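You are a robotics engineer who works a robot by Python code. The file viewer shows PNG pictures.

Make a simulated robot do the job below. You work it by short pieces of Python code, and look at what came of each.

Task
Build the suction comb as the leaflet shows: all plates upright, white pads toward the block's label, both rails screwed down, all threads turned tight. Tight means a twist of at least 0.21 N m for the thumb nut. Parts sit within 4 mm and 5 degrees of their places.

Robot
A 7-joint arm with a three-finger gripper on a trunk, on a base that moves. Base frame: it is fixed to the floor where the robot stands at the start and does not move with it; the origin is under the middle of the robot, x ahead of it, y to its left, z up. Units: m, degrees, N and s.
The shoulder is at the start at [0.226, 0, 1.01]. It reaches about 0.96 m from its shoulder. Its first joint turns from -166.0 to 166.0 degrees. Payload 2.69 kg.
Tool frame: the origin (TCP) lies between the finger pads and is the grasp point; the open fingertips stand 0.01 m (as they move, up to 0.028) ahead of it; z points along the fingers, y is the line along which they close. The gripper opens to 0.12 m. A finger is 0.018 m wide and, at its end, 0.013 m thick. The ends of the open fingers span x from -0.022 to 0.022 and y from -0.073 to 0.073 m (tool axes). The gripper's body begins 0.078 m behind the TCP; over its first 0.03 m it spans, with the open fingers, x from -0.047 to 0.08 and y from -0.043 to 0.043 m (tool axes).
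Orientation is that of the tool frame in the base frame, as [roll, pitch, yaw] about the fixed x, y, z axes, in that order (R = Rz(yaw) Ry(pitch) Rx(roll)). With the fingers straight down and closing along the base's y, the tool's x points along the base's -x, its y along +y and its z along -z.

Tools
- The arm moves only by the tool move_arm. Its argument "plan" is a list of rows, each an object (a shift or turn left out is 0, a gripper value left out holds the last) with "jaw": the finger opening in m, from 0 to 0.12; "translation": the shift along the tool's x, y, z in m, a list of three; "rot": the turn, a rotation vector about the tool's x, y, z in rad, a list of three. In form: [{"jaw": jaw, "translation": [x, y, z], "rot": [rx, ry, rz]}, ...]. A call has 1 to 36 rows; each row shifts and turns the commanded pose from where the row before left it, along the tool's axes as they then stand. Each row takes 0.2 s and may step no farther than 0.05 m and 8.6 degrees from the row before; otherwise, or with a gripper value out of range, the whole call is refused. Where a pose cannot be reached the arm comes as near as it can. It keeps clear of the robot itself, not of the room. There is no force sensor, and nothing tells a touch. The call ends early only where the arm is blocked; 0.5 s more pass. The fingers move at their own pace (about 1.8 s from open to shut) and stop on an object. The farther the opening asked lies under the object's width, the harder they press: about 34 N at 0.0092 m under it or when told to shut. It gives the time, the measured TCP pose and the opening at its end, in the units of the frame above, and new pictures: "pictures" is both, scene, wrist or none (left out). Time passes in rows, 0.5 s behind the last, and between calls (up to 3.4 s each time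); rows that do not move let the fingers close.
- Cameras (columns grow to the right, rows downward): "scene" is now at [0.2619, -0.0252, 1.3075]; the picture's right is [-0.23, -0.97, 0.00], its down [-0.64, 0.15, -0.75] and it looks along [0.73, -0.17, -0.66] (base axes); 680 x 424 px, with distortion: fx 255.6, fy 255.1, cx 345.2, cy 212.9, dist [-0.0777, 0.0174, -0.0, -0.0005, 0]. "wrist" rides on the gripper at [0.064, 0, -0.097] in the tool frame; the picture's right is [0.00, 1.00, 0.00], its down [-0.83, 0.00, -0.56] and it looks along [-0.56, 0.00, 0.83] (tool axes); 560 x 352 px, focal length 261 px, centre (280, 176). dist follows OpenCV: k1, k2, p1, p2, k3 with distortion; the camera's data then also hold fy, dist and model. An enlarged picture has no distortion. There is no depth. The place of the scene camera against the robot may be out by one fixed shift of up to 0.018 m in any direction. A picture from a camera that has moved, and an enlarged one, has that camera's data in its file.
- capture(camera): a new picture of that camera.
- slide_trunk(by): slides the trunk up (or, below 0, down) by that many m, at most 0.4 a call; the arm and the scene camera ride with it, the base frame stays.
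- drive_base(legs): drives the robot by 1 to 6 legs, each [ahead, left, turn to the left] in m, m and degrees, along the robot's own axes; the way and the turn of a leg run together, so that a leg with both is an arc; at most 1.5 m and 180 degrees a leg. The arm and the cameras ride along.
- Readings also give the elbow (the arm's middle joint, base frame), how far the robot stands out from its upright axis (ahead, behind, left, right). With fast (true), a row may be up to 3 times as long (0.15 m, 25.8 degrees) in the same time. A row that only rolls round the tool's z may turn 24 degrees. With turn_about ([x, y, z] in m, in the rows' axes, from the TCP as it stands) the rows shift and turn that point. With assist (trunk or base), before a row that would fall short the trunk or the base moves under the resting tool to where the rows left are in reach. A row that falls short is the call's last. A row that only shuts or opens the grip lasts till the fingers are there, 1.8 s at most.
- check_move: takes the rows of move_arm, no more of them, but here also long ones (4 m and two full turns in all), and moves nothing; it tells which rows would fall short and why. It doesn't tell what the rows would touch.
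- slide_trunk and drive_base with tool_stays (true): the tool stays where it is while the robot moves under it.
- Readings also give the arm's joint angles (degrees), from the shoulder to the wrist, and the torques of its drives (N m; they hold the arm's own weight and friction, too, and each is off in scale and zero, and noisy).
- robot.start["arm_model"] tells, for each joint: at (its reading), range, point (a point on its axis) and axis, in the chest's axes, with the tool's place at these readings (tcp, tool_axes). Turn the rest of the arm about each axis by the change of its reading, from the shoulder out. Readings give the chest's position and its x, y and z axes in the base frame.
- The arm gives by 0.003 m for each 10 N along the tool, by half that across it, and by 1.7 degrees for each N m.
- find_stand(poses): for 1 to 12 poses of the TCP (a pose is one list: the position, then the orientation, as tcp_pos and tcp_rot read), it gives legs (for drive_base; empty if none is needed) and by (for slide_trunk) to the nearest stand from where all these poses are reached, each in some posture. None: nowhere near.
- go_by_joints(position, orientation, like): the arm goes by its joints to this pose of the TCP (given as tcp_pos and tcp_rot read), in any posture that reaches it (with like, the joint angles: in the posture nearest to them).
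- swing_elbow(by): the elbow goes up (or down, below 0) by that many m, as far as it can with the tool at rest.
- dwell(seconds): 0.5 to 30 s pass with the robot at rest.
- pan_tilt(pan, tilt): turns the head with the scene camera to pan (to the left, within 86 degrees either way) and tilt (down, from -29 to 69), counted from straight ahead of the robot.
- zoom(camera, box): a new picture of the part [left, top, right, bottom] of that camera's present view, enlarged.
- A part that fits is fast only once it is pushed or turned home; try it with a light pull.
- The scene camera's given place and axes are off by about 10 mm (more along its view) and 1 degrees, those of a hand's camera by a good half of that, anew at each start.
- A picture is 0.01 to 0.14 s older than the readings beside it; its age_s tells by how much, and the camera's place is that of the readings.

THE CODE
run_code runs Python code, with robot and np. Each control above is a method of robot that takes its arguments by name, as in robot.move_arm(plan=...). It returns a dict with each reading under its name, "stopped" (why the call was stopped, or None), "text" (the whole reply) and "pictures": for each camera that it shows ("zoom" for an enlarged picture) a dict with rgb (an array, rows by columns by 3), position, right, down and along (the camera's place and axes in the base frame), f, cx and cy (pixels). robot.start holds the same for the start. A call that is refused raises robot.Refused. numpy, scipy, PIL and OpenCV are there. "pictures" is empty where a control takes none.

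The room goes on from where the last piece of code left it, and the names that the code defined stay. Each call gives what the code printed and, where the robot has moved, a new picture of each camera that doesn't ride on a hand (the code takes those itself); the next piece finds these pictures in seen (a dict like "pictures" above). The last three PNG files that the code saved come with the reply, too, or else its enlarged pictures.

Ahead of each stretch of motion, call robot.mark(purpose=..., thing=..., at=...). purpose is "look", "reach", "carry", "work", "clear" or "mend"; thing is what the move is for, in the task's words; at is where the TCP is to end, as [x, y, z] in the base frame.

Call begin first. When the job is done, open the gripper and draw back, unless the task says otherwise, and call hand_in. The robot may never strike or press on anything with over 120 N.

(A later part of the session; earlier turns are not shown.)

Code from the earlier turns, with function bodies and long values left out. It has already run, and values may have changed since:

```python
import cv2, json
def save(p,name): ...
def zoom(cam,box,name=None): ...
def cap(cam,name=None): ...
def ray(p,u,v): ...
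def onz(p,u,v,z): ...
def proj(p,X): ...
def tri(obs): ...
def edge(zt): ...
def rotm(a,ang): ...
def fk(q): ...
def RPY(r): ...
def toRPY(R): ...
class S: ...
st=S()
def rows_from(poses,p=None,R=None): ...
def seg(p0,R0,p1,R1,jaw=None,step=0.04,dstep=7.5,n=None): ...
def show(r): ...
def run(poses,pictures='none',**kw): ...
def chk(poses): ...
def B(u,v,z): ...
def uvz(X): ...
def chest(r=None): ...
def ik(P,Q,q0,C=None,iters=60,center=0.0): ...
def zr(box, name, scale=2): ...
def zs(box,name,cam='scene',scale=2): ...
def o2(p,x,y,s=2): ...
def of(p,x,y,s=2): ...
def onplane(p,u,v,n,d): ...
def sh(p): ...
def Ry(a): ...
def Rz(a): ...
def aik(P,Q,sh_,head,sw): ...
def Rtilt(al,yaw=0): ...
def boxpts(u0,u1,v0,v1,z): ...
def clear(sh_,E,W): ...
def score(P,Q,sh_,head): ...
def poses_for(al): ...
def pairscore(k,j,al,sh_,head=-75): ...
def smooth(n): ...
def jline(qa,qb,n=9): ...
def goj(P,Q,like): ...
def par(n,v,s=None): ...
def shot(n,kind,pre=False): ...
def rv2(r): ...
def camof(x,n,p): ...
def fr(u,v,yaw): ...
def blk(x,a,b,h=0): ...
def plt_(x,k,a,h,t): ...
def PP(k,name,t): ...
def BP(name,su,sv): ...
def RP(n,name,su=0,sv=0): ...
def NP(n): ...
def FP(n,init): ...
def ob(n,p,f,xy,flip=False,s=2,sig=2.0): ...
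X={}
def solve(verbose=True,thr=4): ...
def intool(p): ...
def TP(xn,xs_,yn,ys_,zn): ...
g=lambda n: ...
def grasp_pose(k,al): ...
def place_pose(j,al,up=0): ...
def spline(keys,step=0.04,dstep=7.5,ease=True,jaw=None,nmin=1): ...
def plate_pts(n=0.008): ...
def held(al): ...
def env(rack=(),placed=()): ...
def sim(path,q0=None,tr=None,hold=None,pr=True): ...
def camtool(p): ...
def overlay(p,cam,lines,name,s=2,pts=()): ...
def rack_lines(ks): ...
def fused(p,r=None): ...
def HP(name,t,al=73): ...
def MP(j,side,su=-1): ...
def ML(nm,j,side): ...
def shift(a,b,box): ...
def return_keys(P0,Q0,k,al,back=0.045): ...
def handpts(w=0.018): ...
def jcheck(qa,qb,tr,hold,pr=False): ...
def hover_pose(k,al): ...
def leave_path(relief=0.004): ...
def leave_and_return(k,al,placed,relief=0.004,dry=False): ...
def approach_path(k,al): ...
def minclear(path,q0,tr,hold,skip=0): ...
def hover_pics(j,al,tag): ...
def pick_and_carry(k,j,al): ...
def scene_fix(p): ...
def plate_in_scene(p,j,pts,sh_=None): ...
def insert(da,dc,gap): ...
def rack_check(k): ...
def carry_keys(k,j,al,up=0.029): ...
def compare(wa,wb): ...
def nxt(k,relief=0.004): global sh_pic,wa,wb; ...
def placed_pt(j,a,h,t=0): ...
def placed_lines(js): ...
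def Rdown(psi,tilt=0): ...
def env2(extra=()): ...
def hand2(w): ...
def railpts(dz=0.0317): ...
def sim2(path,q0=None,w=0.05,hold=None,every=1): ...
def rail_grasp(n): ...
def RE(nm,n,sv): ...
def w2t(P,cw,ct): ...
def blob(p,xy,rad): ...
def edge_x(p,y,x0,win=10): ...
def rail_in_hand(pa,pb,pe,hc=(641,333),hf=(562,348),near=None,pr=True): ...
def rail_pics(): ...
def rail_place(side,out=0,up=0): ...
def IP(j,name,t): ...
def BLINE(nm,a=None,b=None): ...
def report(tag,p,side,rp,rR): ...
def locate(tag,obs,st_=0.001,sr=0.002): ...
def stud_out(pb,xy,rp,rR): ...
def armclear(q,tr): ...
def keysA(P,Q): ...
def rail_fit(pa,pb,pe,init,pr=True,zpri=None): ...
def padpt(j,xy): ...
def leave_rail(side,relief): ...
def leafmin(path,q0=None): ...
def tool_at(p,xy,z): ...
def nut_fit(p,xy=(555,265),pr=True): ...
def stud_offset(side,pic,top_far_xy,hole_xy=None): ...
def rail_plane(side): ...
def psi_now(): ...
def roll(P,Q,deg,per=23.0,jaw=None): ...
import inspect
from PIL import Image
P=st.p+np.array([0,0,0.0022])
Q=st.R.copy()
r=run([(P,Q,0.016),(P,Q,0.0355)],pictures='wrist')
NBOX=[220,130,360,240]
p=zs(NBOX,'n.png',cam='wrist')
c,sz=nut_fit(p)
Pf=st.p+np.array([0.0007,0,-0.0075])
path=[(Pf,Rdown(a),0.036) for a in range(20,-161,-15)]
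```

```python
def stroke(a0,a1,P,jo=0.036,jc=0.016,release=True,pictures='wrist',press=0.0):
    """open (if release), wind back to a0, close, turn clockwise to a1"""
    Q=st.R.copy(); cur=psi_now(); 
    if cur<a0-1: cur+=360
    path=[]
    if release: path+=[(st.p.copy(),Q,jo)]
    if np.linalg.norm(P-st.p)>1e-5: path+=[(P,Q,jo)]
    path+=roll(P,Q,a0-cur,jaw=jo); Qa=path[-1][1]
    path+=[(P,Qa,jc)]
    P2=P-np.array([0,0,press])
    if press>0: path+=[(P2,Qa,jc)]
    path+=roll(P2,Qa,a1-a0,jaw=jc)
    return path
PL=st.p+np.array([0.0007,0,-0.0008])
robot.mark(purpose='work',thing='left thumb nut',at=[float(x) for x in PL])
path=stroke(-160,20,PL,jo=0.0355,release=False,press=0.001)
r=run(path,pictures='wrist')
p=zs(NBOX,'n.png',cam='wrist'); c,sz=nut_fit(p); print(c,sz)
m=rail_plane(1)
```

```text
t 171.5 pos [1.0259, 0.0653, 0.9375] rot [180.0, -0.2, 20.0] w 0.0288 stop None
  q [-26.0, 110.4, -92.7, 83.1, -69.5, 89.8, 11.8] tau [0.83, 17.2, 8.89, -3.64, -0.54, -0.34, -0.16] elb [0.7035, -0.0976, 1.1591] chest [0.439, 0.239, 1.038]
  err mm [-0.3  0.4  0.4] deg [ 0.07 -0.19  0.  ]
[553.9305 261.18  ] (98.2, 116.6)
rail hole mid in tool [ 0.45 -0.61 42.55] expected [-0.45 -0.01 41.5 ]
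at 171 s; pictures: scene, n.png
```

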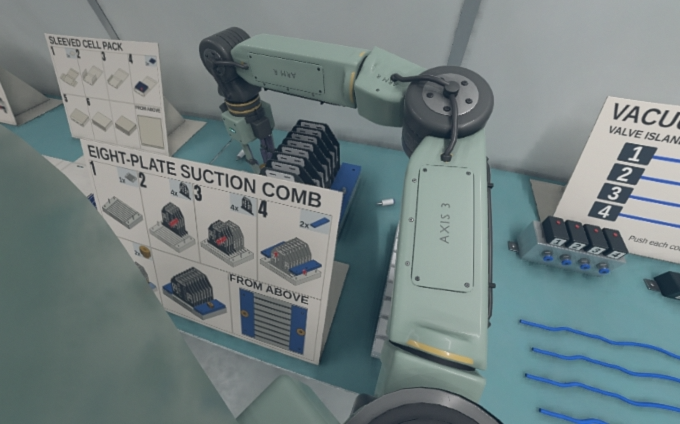

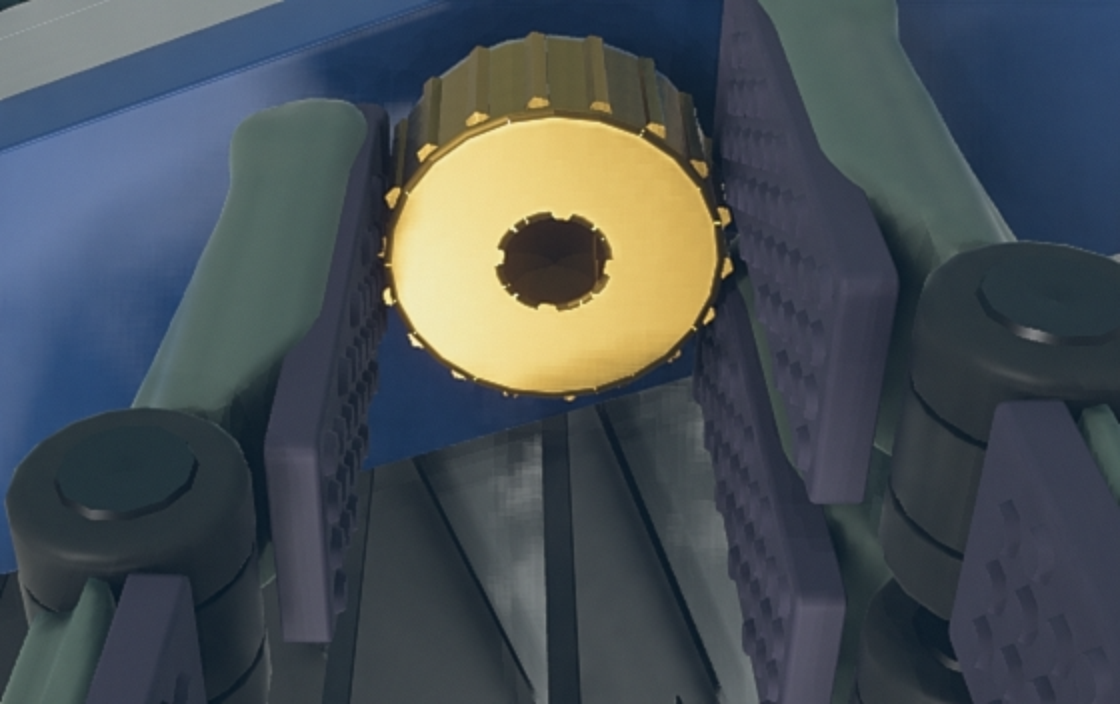

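```python
def nut_top(p=None,r0=None,save=None):
    p=zoom('wrist',NBOX) if p is None else p
    ct=camof(X,'tool',intool(p)); im=cv2.GaussianBlur(p['rgb'].astype(np.float32),(0,0),0.7); y=im[:,:,0]
    hi=np.percentile(y[y>150],50); m=(y>0.68*hi).astype(np.uint8)
    m=cv2.morphologyEx(m,cv2.MORPH_OPEN,np.ones((9,9),np.uint8))
    n,lab,stats,cen=cv2.connectedComponentsWithStats(m); i=1+np.argmax(stats[1:,4]); c=cen[i]
    from scipy.ndimage import map_coordinates
    pts=[]
    for a in np.radians(np.arange(0,360,3)):
        s=np.arange(45,100,0.25); v=map_coordinates(y,[c[1]+s*np.sin(a),c[0]+s*np.cos(a)],order=1,mode='nearest')
        k=np.argmax(v<0.7*np.median(v[:40]))
        if k>0: pts.append([c[0]+s[k]*np.cos(a)+0.5,c[1]+s[k]*np.sin(a)+0.5])
    pts=np.array(pts)
    def fit(z):
        W=np.array([onz(ct,*q,z) for q in pts])[:,:2]; w=np.ones(len(W),bool)
        for _ in range(4):
            A=np.c_[2*W[w],np.ones(w.sum())]; s=np.linalg.lstsq(A,(W[w]**2).sum(1),rcond=None)[0]; r=np.sqrt(s[2]+s[0]**2+s[1]**2)
            e=np.linalg.norm(W-s[:2],axis=1)-r; w=np.abs(e)<max(2*np.median(np.abs(e))/0.67,0.0001)
        return s[:2],r,w.sum(),e[w].std()
    c0,r,nw,sd=fit(0.0166)
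    if r0 is None: print('r at 16.6',r*1000,c0*1000,nw,sd*1000); return r
    z=ct['position'][2]+(0.0166-ct['position'][2])*r0/r; c0,r,nw,sd=fit(z)
    print('nut top',np.round(c0*1000,2),'z %.2f'%(z*1000),'n',nw,'sd %.2f'%(sd*1000)); return np.r_[c0,z]
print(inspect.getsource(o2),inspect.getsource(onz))
for _ in range(3): R0N=nut_top()
for _ in range(3): rail_plane(1)
```

```text
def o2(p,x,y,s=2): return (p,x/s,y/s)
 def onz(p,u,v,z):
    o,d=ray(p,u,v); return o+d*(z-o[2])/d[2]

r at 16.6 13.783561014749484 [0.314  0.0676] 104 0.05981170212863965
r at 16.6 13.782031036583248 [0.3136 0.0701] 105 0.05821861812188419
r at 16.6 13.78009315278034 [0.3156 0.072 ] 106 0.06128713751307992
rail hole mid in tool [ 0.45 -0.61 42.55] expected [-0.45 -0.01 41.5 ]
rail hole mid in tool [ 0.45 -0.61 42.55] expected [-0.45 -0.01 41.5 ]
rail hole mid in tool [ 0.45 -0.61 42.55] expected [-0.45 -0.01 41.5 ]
at 171 s; pictures: 343_zoom.png, 345_zoom.png, 346_zoom.png
```

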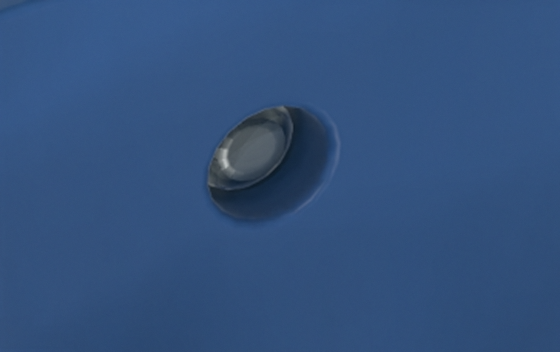

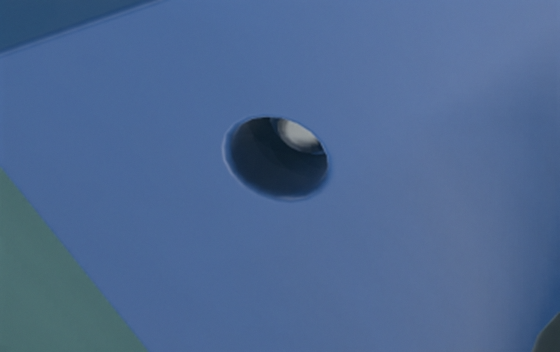

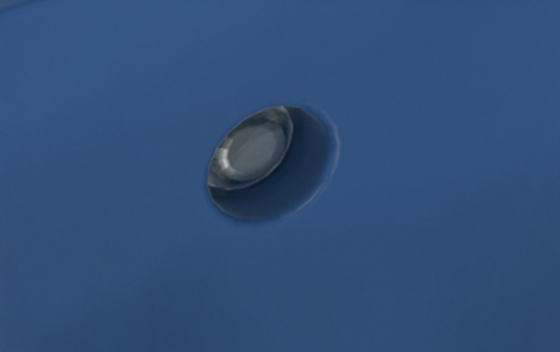

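```python
R0N=0.013782
def gap(side):
    t=nut_top(r0=R0N); m=rail_plane(side); gp=m[2]-t[2]-0.0204; print('GAP %.2f'%(gp*1000)); return t,m,gp
PL=st.p+np.array([0,0,-0.0003])
robot.mark(purpose='work',thing='left thumb nut',at=[float(x) for x in PL])
r=run(stroke(-160,20,PL,jo=0.0355),pictures='none')
t,m,gp=gap(1); p=zs(NBOX,'n.png',cam='wrist')
```

```text
t 176.8 pos [1.0265, 0.0645, 0.9361] rot [-180.0, 0.0, 19.8] w 0.0288 stop None
  q [-26.1, 110.1, -92.6, 83.0, -69.7, 90.0, 12.0] tau [0.51, 18.73, 9.77, -4.17, -0.52, -0.47, -0.06] elb [0.7023, -0.0973, 1.1592] chest [0.4391, 0.239, 1.0379]
  err mm [ 0.3 -0.4 -0.7] deg [ 0.   0.  -0.2]
nut top [0.27 0.08] z 16.12 n 106 sd 0.07
rail hole mid in tool [ 0.64 -0.59 41.22] expected [-0.44 -0.46 40.37]
GAP 4.69
at 177 s; pictures: scene, n.png
```

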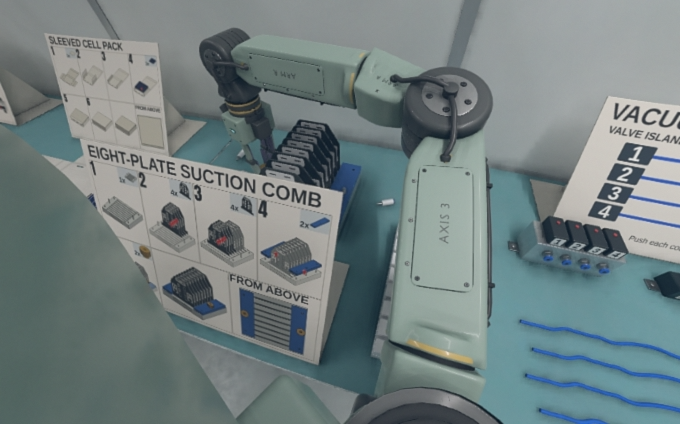

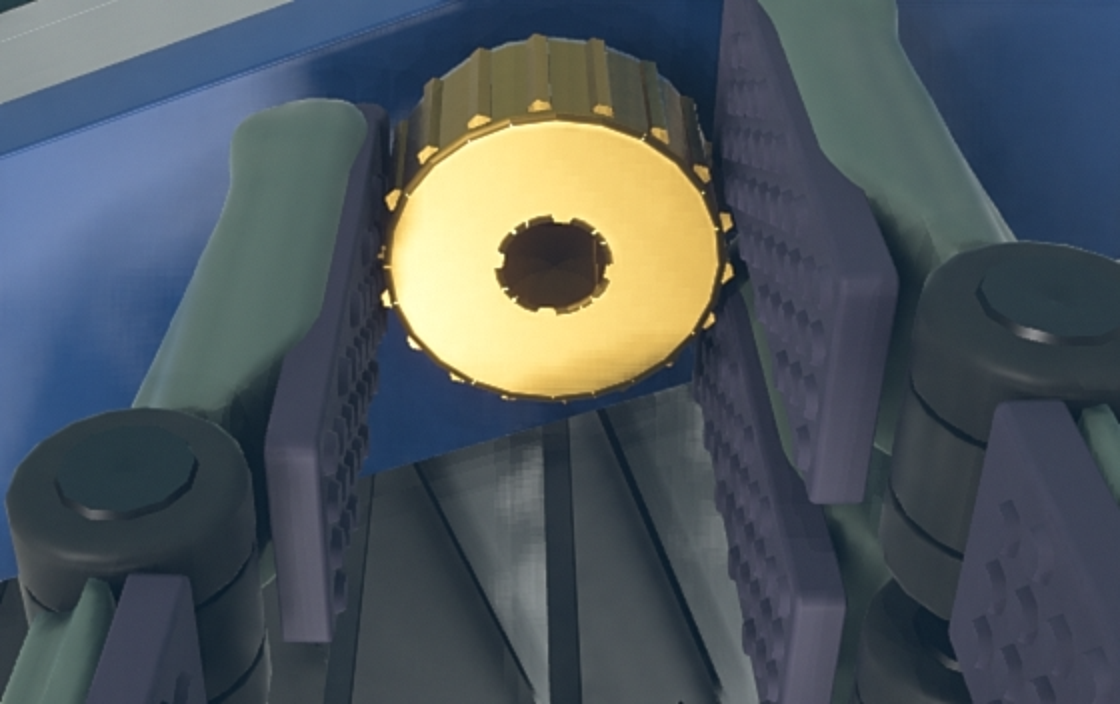

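```python
def tau7(n=12):
    a=np.array([robot.capture(camera='wrist')['joint torques'][6] for _ in range(n)]); return a.mean(),a.std()
print('tau7 free',tau7())
for k in range(4):
    if gp<0.0019: break
    PL=st.p+np.array([0,0,-0.0006 if k else -0.0002])
    robot.mark(purpose='work',thing='left thumb nut',at=[float(x) for x in PL])
    r=run(stroke(-160,20,PL,jo=0.0355),pictures='none')
    if r['stopped']: break
    t,m,g2=gap(1)
    if gp-g2<0.0003: gp=g2; print('little advance'); break
    gp=g2
p=zs(NBOX,'n.png',cam='wrist')
```

```text
Traceback (most recent call last):
  File "code108", line 3, in <module>
    print('tau7 free',tau7())
                      ~~~~^^
  File "code108", line 2, in tau7
    a=np.array([robot.capture(camera='wrist')['joint torques'][6] for _ in range(n)]); return a.mean(),a.std()
                ~~~~~~~~~~~~~~~~~~~~~~~~~~~~~^^^^^^^^^^^^^^^^^
KeyError: 'joint torques'
at 177 s; pictures: none, as the robot has not moved
```

```python
for k in range(4):
    if gp<0.0019: break
    PL=st.p+np.array([0,0,-0.0006 if k else -0.0002])
    robot.mark(purpose='work',thing='left thumb nut',at=[float(x) for x in PL])
    r=run(stroke(-160,20,PL,jo=0.0355),pictures='none')
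    if r['stopped']: break
    t,m,g2=gap(1)
    if gp-g2<0.0003: gp=g2; print('little advance'); break
    gp=g2
p=zs(NBOX,'n.png',cam='wrist')
```

```text
t 182.0 pos [1.0263, 0.0644, 0.9356] rot [-179.8, -0.2, 20.1] w 0.0288 stop None
  q [-25.9, 109.9, -92.4, 83.2, -69.9, 90.0, 11.9] tau [-0.19, 18.23, 10.48, -3.15, -0.15, -0.29, -0.11] elb [0.7028, -0.1002, 1.1609] chest [0.4393, 0.2389, 1.0379]
  err mm [ 0.1 -0.5 -1. ] deg [ 0.26 -0.12  0.1 ]
nut top [0.58 0.06] z 16.08 n 97 sd 0.06
rail hole mid in tool [ 0.82 -0.59 40.72] expected [-0.15 -0.26 40.58]
GAP 4.25
t 187.3 pos [1.0262, 0.0651, 0.9364] rot [-179.9, -0.1, 20.5] w 0.0288 stop None
  q [-25.9, 109.7, -92.2, 83.1, -70.0, 90.2, 11.5] tau [-0.05, 19.3, 10.2, -3.99, -0.58, -0.61, -0.11] elb [0.7045, -0.0999, 1.1575] chest [0.4391, 0.239, 1.0379]
  err mm [-0.   0.2  0.4] deg [ 0.13 -0.06  0.5 ]
nut top [0.78 0.05] z 16.64 n 99 sd 0.06
rail hole mid in tool [ 1.12 -0.52 40.56] expected [-0.03  0.13 40.33]
GAP 3.52
t 192.6 pos [1.0261, 0.065, 0.936] rot [-179.8, 0.2, 20.2] w 0.0288 stop None
  q [-26.0, 109.6, -92.2, 82.9, -70.0, 90.4, 11.7] tau [1.1, 19.41, 9.69, -5.06, -1.07, -1.0, -0.09] elb [0.7039, -0.0983, 1.1568] chest [0.439, 0.2391, 1.0379]
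  err mm [-0.1  0.1  0.6] deg [0.12 0.26 0.2 ]
nut top [ 0.83 -0.03] z 16.98 n 101 sd 0.06
rail hole mid in tool [ 1.32 -0.6  40.14] expected [ 0.4  -0.07 39.66]
GAP 2.76
t 197.8 pos [1.0255, 0.0648, 0.9355] rot [-179.8, 0.1, 20.1] w 0.0288 stop None
  q [-25.9, 109.6, -92.3, 83.1, -70.0, 90.2, 11.8] tau [1.33, 18.03, 9.0, -3.74, -0.88, -0.04, -0.13] elb [0.7053, -0.0999, 1.1553] chest [0.4391, 0.2391, 1.038]
  err mm [-0.7 -0.1  0.7] deg [0.15 0.16 0.1 ]
nut top [0.43 0.05] z 17.12 n 96 sd 0.07
rail hole mid in tool [ 0.82 -0.49 39.73] expected [ 0.23 -0.18 39.33]
GAP 2.20
at 198 s; pictures: scene, n.png
```

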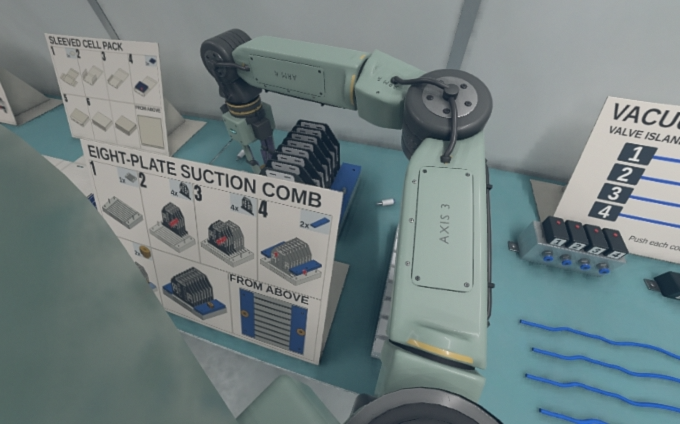

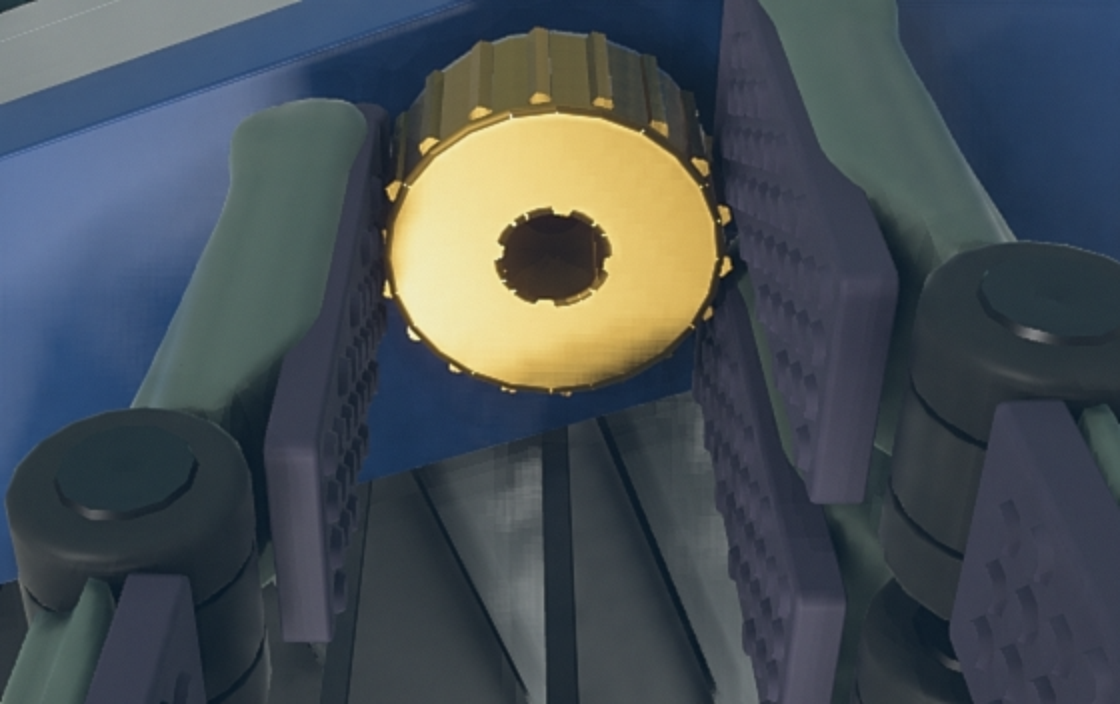

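```python
for k in range(2):
    PL=st.p+np.array([0,0,-0.0006])
    robot.mark(purpose='work',thing='left thumb nut',at=[float(x) for x in PL])
    r=run(stroke(-160,20,PL,jo=0.0355,jc=0.0245),pictures='none')
    if r['stopped']: break
    t,m,g2=gap(1)
    if gp-g2<0.0003 or abs(r['joint torques'][6]+0.11)>0.14: gp=g2; print('little advance or torque'); break
    gp=g2
p=zs(NBOX,'n.png',cam='wrist')
```

```text
t 203.1 pos [1.026, 0.0654, 0.934] rot [-179.7, 0.2, 20.1] w 0.0288 stop None
  q [-26.0, 109.5, -92.3, 82.9, -70.1, 90.2, 11.8] tau [1.62, 19.18, 9.81, -4.6, -0.75, 0.19, -0.05] elb [0.7067, -0.0984, 1.1568] chest [0.4392, 0.239, 1.0379]
  err mm [-0.2  0.5 -0.2] deg [0.21 0.29 0.1 ]
nut top [ 0.15 -0.01] z 16.77 n 95 sd 0.05
rail hole mid in tool [ 0.61 -0.53 38.69] expected [-0.26  0.05 37.96]
GAP 1.52
t 208.5 pos [1.0274, 0.0651, 0.9337] rot [180.0, 0.0, 19.8] w 0.0291 stop None
  q [-26.1, 109.6, -92.5, 83.2, -70.2, 90.0, 12.3] tau [0.23, 18.08, 10.09, -4.73, -0.74, -0.59, -0.2] elb [0.7041, -0.0959, 1.1563] chest [0.4391, 0.239, 1.0379]
  err mm [1.2 0.2 0.1] deg [-0.  -0.  -0.2]
nut top [-0.13  0.42] z 16.15 n 93 sd 0.05
rail hole mid in tool [ 0.21 -0.23 38.12] expected [-0.68 -0.12 37.52]
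GAP 1.58
little advance or torque
at 209 s; pictures: scene, n.png
```

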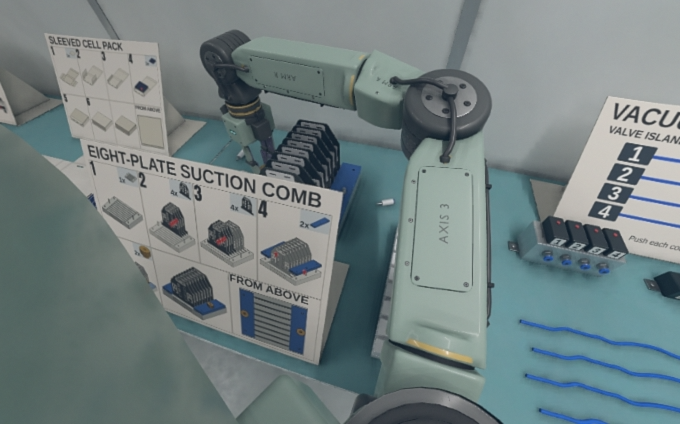

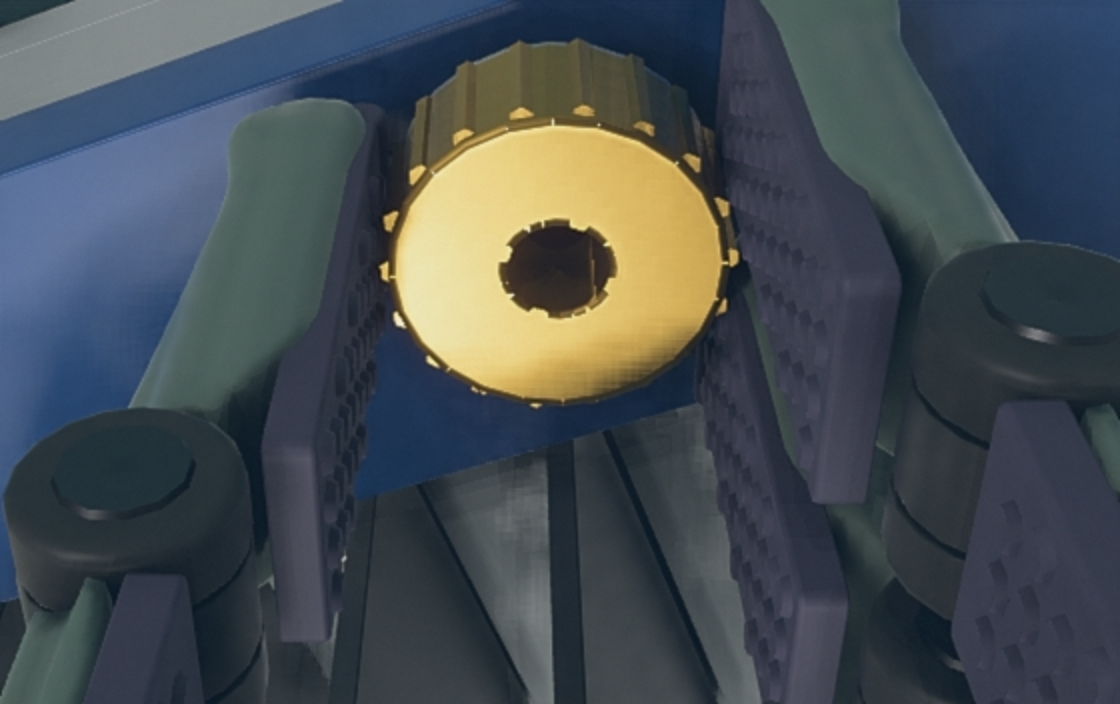

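```python
def ribs(p=None,t=None):
    """phase of the 18 ribs and of the hole's pattern in the tool frame, degrees"""
    from scipy.ndimage import map_coordinates
    p=zoom('wrist',NBOX) if p is None else p; t=nut_top(p,R0N) if t is None else t
    ct=camof(X,'tool',intool(p)); a=np.radians(np.arange(0,360,0.5)); y=p['rgb'][:,:,0].astype(np.float32); out=[]
    for rr in (0.0146,):
        W=np.c_[t[0]+rr*np.cos(a),t[1]+rr*np.sin(a),np.full(len(a),t[2]+0.0003)]; q=proj(ct,W); v=map_coordinates(y,[q[:,1]-0.5,q[:,0]-0.5],order=1); w=np.abs((np.degrees(a)+180)%360-180)<60
        v=(v-v[w].mean())*w; out.append(np.degrees(np.angle((v*np.exp(1j*18*a)).sum()))/18)
    print('rib phase',np.round(out,2)); return out[0]
ph0=ribs()
robot.mark(purpose='work',thing='left thumb nut',at=[float(x) for x in st.p])
P=st.p.copy(); Q=st.R.copy()
r=run([(P,Q,0.016),(P,Q@Rz(np.radians(2.5)),0.016),(P,Q@Rz(np.radians(5)),0.016)])
ph1=ribs(); p=zs(NBOX,'n.png',cam='wrist')
```

```text
nut top [-0.12  0.42] z 16.13 n 92 sd 0.05
rib phase [7.26]
t 209.7 pos [1.0277, 0.065, 0.9337] rot [-179.6, 0.1, 15.5] w 0.0291 stop None
  q [-26.1, 109.9, -92.8, 82.9, -69.6, 89.8, 16.2] tau [1.81, 19.06, 9.2, -3.91, -0.52, 0.02, 0.16] elb [0.7037, -0.0987, 1.1525] chest [0.4393, 0.239, 1.038]
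  err mm [1.5 0.1 0.1] deg [0.36 0.2  0.5 ]
nut top [-0.4   0.33] z 16.21 n 99 sd 0.06
rib phase [3.28]
at 210 s; pictures: scene, n.png
```

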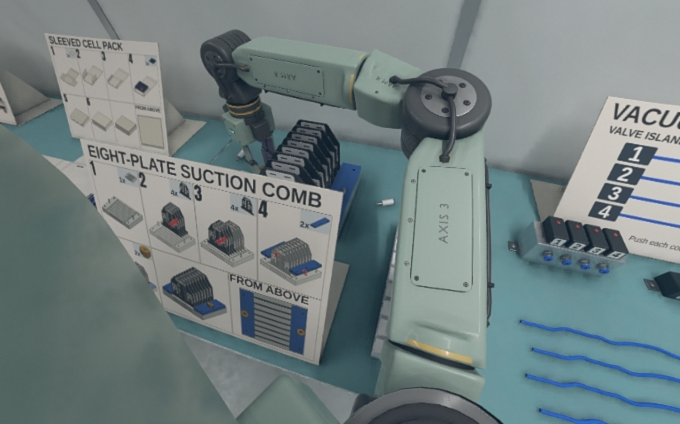

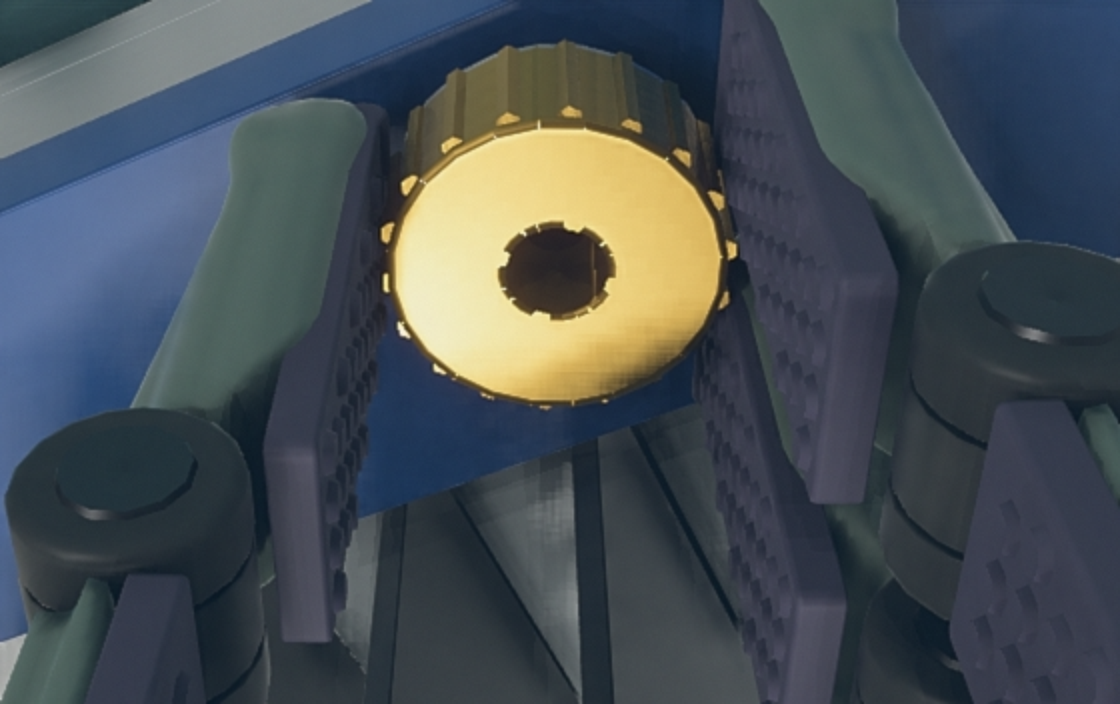

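```python
import copy
pA=p; yawA=st.last['tcp_rot'][2]
PL=st.p+np.array([0.0004,0,-0.0004])
robot.mark(purpose='work',thing='left thumb nut',at=[float(x) for x in PL])
Q=st.R.copy()
r=run([(st.p.copy(),Q,0.0355),(PL,Q,0.0355)]+roll(PL,Q,-65,jaw=0.0355))
print('free after back roll',r['joint torques'][6]); phb=ribs()
Q=st.R.copy(); path=[(PL,Q,0.0)]+[(PL,Q@Rz(np.radians(a)),0.0) for a in (6,16,28,40,50,56,60)]
r=run(path)
ph2=ribs(); t,m,gp=gap(1); p=zs(NBOX,'n.png',cam='wrist')
```

```text
t 211.3 pos [1.0267, 0.0645, 0.9334] rot [-179.9, -0.1, 80.2] w 0.035 stop None
  q [-26.1, 105.5, -87.8, 83.0, -74.8, 94.0, -47.0] tau [-0.28, 18.11, 10.67, -2.13, 0.1, 0.03, -0.14] elb [0.7067, -0.1041, 1.1324] chest [0.4392, 0.2389, 1.038]
  err mm [ 0.1 -0.4  0.2] deg [0.12 0.08 0.2 ]
free after back roll -0.14
nut top [ 4.83 -0.62] z 10.00 n 45 sd 0.17
rib phase [-8.28]
t 213.8 pos [1.026, 0.0658, 0.934] rot [-179.8, 0.0, 20.3] w 0.0288 stop None
  q [-26.0, 109.4, -92.2, 83.2, -70.4, 90.3, 11.8] tau [1.17, 18.95, 10.01, -4.33, -0.65, -0.35, 0.09] elb [0.7042, -0.098, 1.1548] chest [0.4391, 0.2389, 1.0379]
  err mm [-0.6  0.9  0.8] deg [0.19 0.07 0.3 ]
nut top [0.34 0.44] z 16.06 n 96 sd 0.06
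rib phase [-5.73]
nut top [0.34 0.44] z 16.06 n 97 sd 0.06
rail hole mid in tool [ 0.72 -0.21 38.01] expected [-0.16  0.41 37.74]
GAP 1.55
at 214 s; pictures: scene, n.png
```

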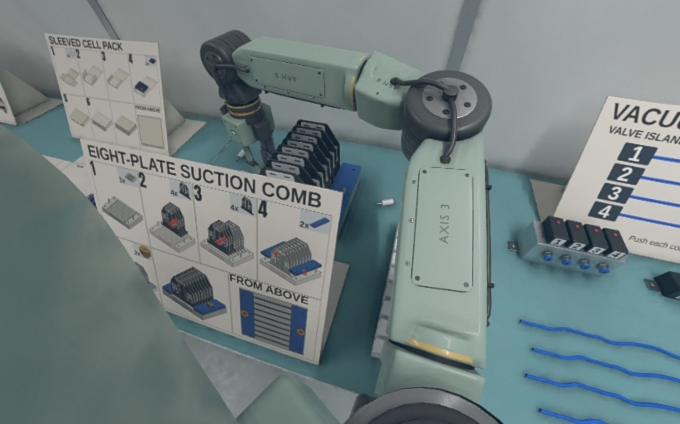

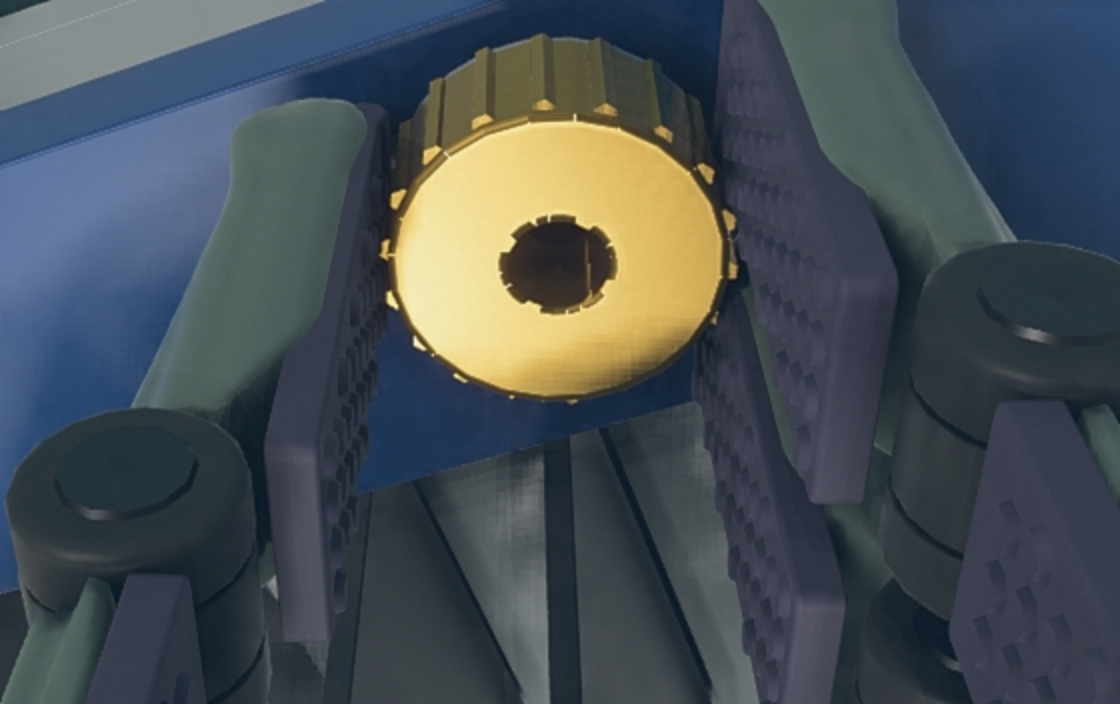

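```python
print(X['nutA'], uvz(st.p), g('zt'))
nA=B(X['nutA'][0],X['nutA'][1],0.888)
u0=uvz(st.p)
keys=[(st.p,st.R),(B(u0[0]+0.004,u0[1],0.985),Rdown(16)),(B(u0[0]+0.003,u0[1],1.045),Rdown(10)),(B(0.77,0.605,1.075),Rdown(5)),(B(0.62,0.60,1.07),Rdown(0)),(B(0.42,0.592,1.01),Rdown(-10)),(B(0.325,0.5897,0.955),Rdown(-15)),(nA+[0,0,0.032],Rdown(-15))]
path=spline(keys,step=0.042,jaw=0.044)
path=[(P,Q,0.036 if i<3 else 0.044) for i,(P,Q,j) in enumerate(path)]
print(len(path)); sim2(path); print(leafmin(path)); chk(path)
p=zs([380,150,560,262],'s.png')
```

```text
[0.3102 0.5896] [0.8282 0.6102 0.9332] 0.8515332632328578
18
[0.8306 0.6102 0.9554]   18 [-27 111 -91  82 -69  92  10] e0.0000 elb [0.48 0.53 1.17] arm 0.043 hand 0.014 part 0.000
[0.8322 0.6102 0.9962]   15 [-28 113 -89  78 -67  96   5] e0.0000 elb [0.49 0.52 1.18] arm 0.040 hand 0.017 part 0.000
[0.8315 0.6102 1.0369]   11 [-29 116 -87  74 -66 100   0] e0.0000 elb [0.49 0.51 1.2 ] arm 0.039 hand 0.037 part 0.000
[0.8075 0.6079 1.0656]    7 [-25 118 -84  75 -64 102  -5] e0.0000 elb [0.47 0.51 1.21] arm 0.055 hand 0.035 part 0.000
[0.7682 0.6049 1.075 ]    5 [-18 118 -80  81 -63 103  -7] e0.0000 elb [0.43 0.5  1.21] arm 0.082 hand 0.036 part 0.000
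[0.7275 0.6032 1.0745]    3 [-11 118 -77  87 -62 103  -9] e0.0000 elb [0.39 0.5  1.21] arm 0.107 hand 0.036 part 0.000
[0.6868 0.602  1.0732]    2 [ -4 117 -74  92 -61 103 -11] e0.0000 elb [0.36 0.49 1.21] arm 0.118 hand 0.035 part 0.000
[0.6461 0.6009 1.0714]    1 [  3 116 -72  97 -61 103 -14] e0.0000 elb [0.32 0.48 1.21] arm 0.118 hand 0.043 part 0.000
[0.6054 0.5995 1.0688]   -1 [  9 115 -69 100 -61 104 -18] e0.0000 elb [0.28 0.47 1.2 ] arm 0.118 hand 0.073 part 0.000
[0.5653 0.5978 1.0618]   -2 [ 15 113 -67 104 -62 105 -22] e0.0000 elb [0.25 0.45 1.19] arm 0.118 hand 0.103 part 0.000
[0.526  0.5961 1.0509]   -4 [ 21 110 -66 107 -63 106 -27] e0.0000 elb [0.22 0.44 1.17] arm 0.117 hand 0.125 part 0.000
[0.4876 0.5945 1.0374]   -6 [ 26 107 -65 110 -65 106 -32] e0.0000 elb [0.19 0.42 1.16] arm 0.116 hand 0.108 part 0.000
[0.4497 0.593  1.0223]   -8 [ 31 104 -65 112 -67 107 -38] e0.0000 elb [0.17 0.4  1.14] arm 0.115 hand 0.093 part 0.000
[0.4121 0.5918 1.0067]  -10 [ 36 101 -65 114 -69 108 -44] e0.0000 elb [0.15 0.38 1.12] arm 0.115 hand 0.078 part 0.000
[0.3747 0.5907 0.9905]  -13 [ 41  98 -66 114 -72 108 -51] e0.0000 elb [0.13 0.36 1.1 ] arm 0.114 hand 0.070 part 0.000
[0.3398 0.5899 0.9697]  -15 [ 45  95 -67 115 -75 109 -58] e0.0000 elb [0.12 0.33 1.08] arm 0.114 hand 0.068 part 0.000
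[0.3158 0.5896 0.9375]  -15 [ 48  91 -70 116 -80 107 -62] e0.0000 elb [0.11 0.32 1.06] arm 0.113 hand 0.053 part 0.000
[0.3102 0.5896 0.92  ]  -15 [ 49  90 -72 116 -82 106 -63] e0.0000 elb [0.1  0.31 1.05] arm 0.106 hand 0.036 part 0.000
[0.076 0.073 0.07  0.085 0.11  0.132 0.146 0.153 0.155 0.156 0.156 0.156 0.156 0.156 0.156 0.156 0.156 0.156]
every row is in reach
at 214 s; pictures: scene, s.png
```

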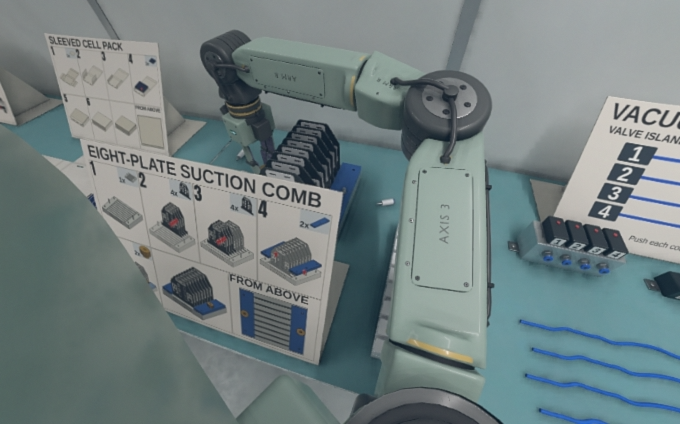

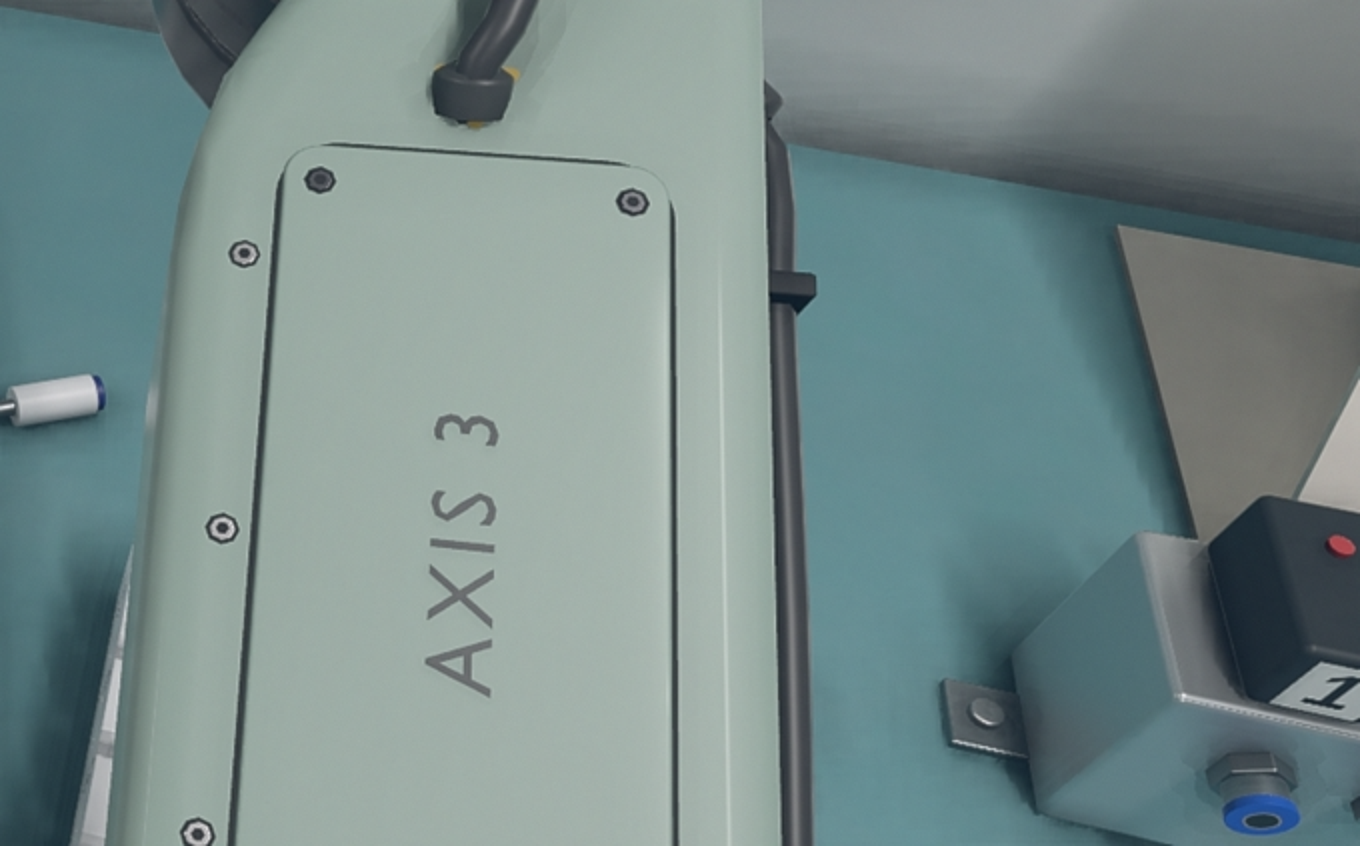

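```python
robot.mark(purpose='clear',thing='left thumb nut',at=[float(x) for x in path[2][0]])
r=run([(st.p.copy(),st.R.copy(),0.036)]+path[:3],pictures='wrist')
Image.fromarray(r['pictures']['wrist']['rgb']).resize((1120,704),Image.LANCZOS).save('w0.png')
assert not r['stopped']
robot.mark(purpose='reach',thing='second thumb nut',at=[float(x) for x in nA])
r=run(path[3:],pictures='wrist')
Image.fromarray(r['pictures']['wrist']['rgb']).resize((1120,704),Image.LANCZOS).save('w.png')
p=zs([220,70,360,180],'n.png',cam='wrist')
```

```text
t 215.5 pos [1.0276, 0.0651, 1.0385] rot [179.8, 0.0, 29.2] w 0.0362 stop None
  q [-28.6, 115.7, -86.3, 73.9, -66.0, 100.1, -0.5] tau [-0.5, 17.54, 8.6, -3.15, -0.03, -0.06, -0.11] elb [0.7031, -0.0762, 1.1999] chest [0.4393, 0.2389, 1.0379]
  err mm [-1.6 -2.   1.6] deg [-0.17 -0.1   0.2 ]
t 218.9 pos [0.6177, -0.2521, 0.924] rot [179.9, 0.1, 55.0] w 0.044 stop None
  q [51.0, 99.9, -77.2, 116.0, -75.5, 96.9, -64.7] tau [-0.31, 13.75, 10.04, -2.43, -0.06, -0.1, -0.09] elb [0.2722, -0.1594, 1.1056] chest [0.4392, 0.2389, 1.0376]
  err mm [1.1 0.2 4. ] deg [-0.14 -0.02  0.  ]
at 219 s; pictures: scene, w0.png, w.png, n.png
```

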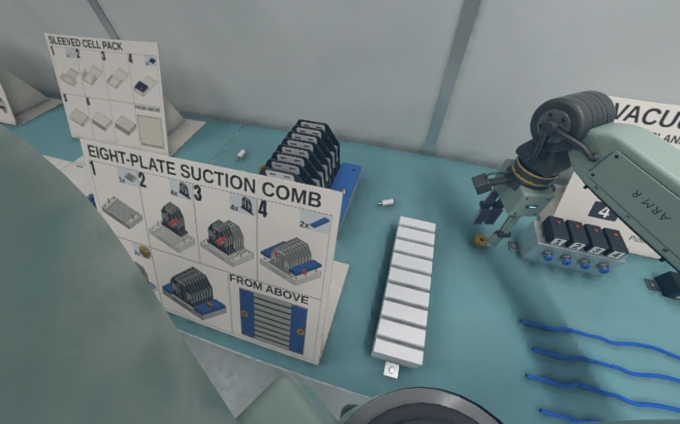

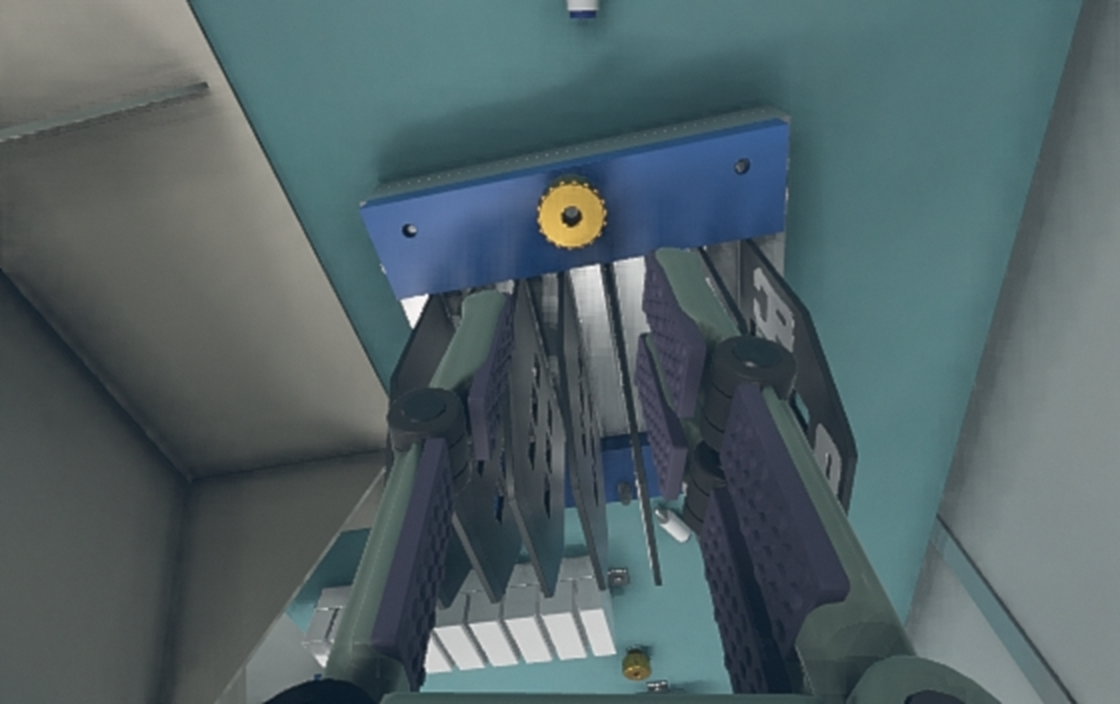

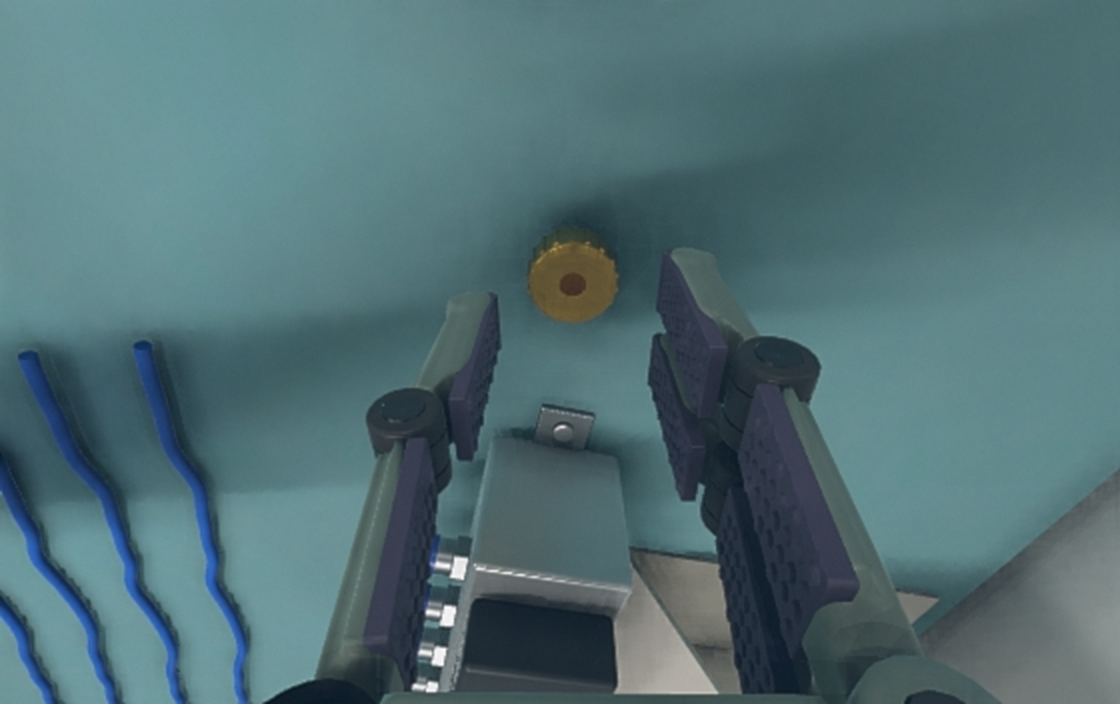

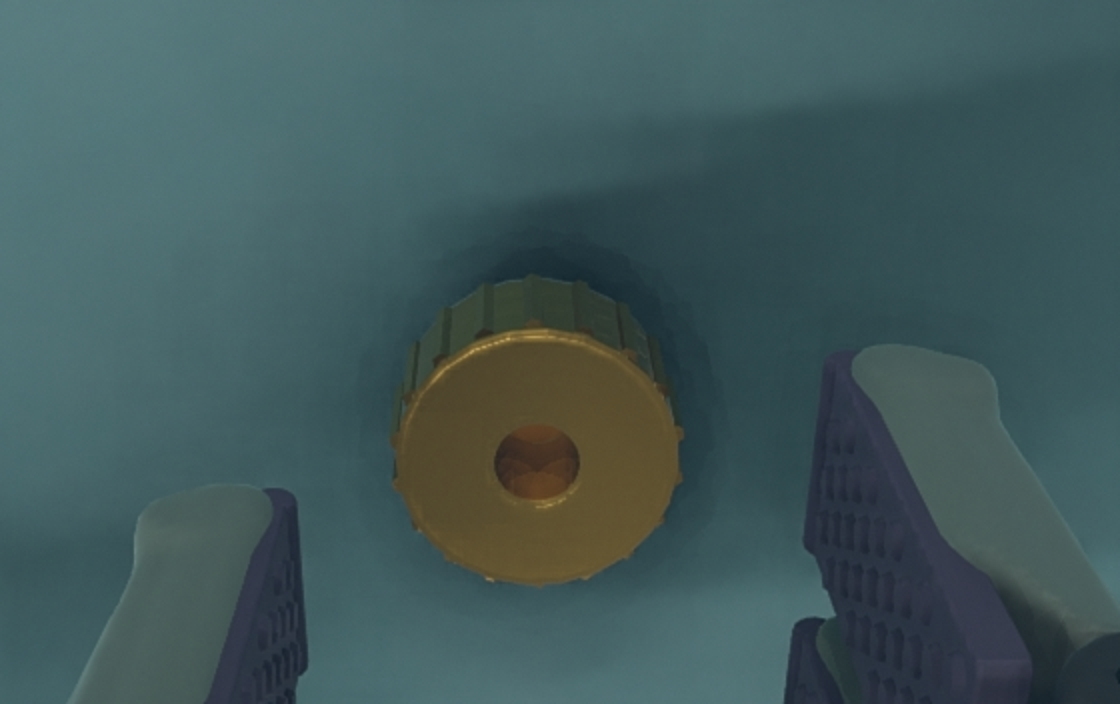

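```python
ct=camof(X,'tool',intool(p)); pf=fused(p); Pm,Rm=pf['tcp']; print(Pm, st.p)
im=cv2.GaussianBlur(p['rgb'].astype(np.float32),(0,0),0.8); m=((im[:,:,0]-im[:,:,2])>18).astype(np.uint8)
m=cv2.morphologyEx(m,cv2.MORPH_OPEN,cv2.getStructuringElement(cv2.MORPH_ELLIPSE,(31,31)))
cn=max(cv2.findContours(m,cv2.RETR_EXTERNAL,cv2.CHAIN_APPROX_NONE)[0],key=len)[:,0,:]+0.5
cn=cn[cn[:,1]>225]
for z in (0.048,0.050,0.052,0.054):
    W=np.array([onz(ct,*q,z) for q in cn])[:,:2]; s=np.linalg.lstsq(np.c_[2*W,np.ones(len(W))],(W**2).sum(1),rcond=None)[0]
    h=tool_at(p,(537,463),z)
    print(z,'r %.2f'%(1000*(np.sqrt(s[2]+s[0]**2+s[1]**2))),np.round(s[:2]*1000,2),'hole',np.round(h*1000,2),uvz(Pm+Rm@h))
```

```text
[ 0.6172 -0.2524  0.9223] [ 0.6166 -0.2523  0.92  ]
0.048 r 13.93 [ 1.79 -0.78] hole [ 1.76 -0.85 48.  ] [0.312  0.5889 0.8743]
0.05 r 14.12 [ 0.79 -0.73] hole [ 0.76 -0.8  50.  ] [0.311  0.5892 0.8723]
0.052 r 14.30 [-0.21 -0.69] hole [-0.24 -0.76 52.  ] [0.3101 0.5895 0.8703]
0.054 r 14.49 [-1.21 -0.64] hole [-1.25 -0.71 54.  ] [0.3091 0.5898 0.8683]
at 219 s; pictures: none, as the robot has not moved
```

```python
Q=st.R.copy(); Pg=st.p+Q@np.array([0.0005,-0.0008,0.0330])
robot.mark(purpose='reach',thing='second thumb nut',at=[float(x) for x in Pg])
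path=spline([(st.p,Q),(Pg,Q)],step=0.018,jaw=0.040)+[(Pg,Q,0.016)]
r=run(path,pictures='wrist')
p=zs(NBOX,'n.png',cam='wrist')
```

```text
t 220.7 pos [0.6165, -0.2525, 0.8887] rot [179.9, 0.2, 55.0] w 0.029 stop None
  q [51.4, 97.6, -80.9, 117.7, -79.1, 94.5, -64.3] tau [0.01, 13.49, 9.98, -1.87, 0.05, -0.05, -0.16] elb [0.2668, -0.1566, 1.0904] chest [0.4393, 0.2389, 1.0375]
  err mm [ 0.3 -1.1  1.7] deg [-0.22  0.03  0.  ]
at 221 s; pictures: scene, n.png
```

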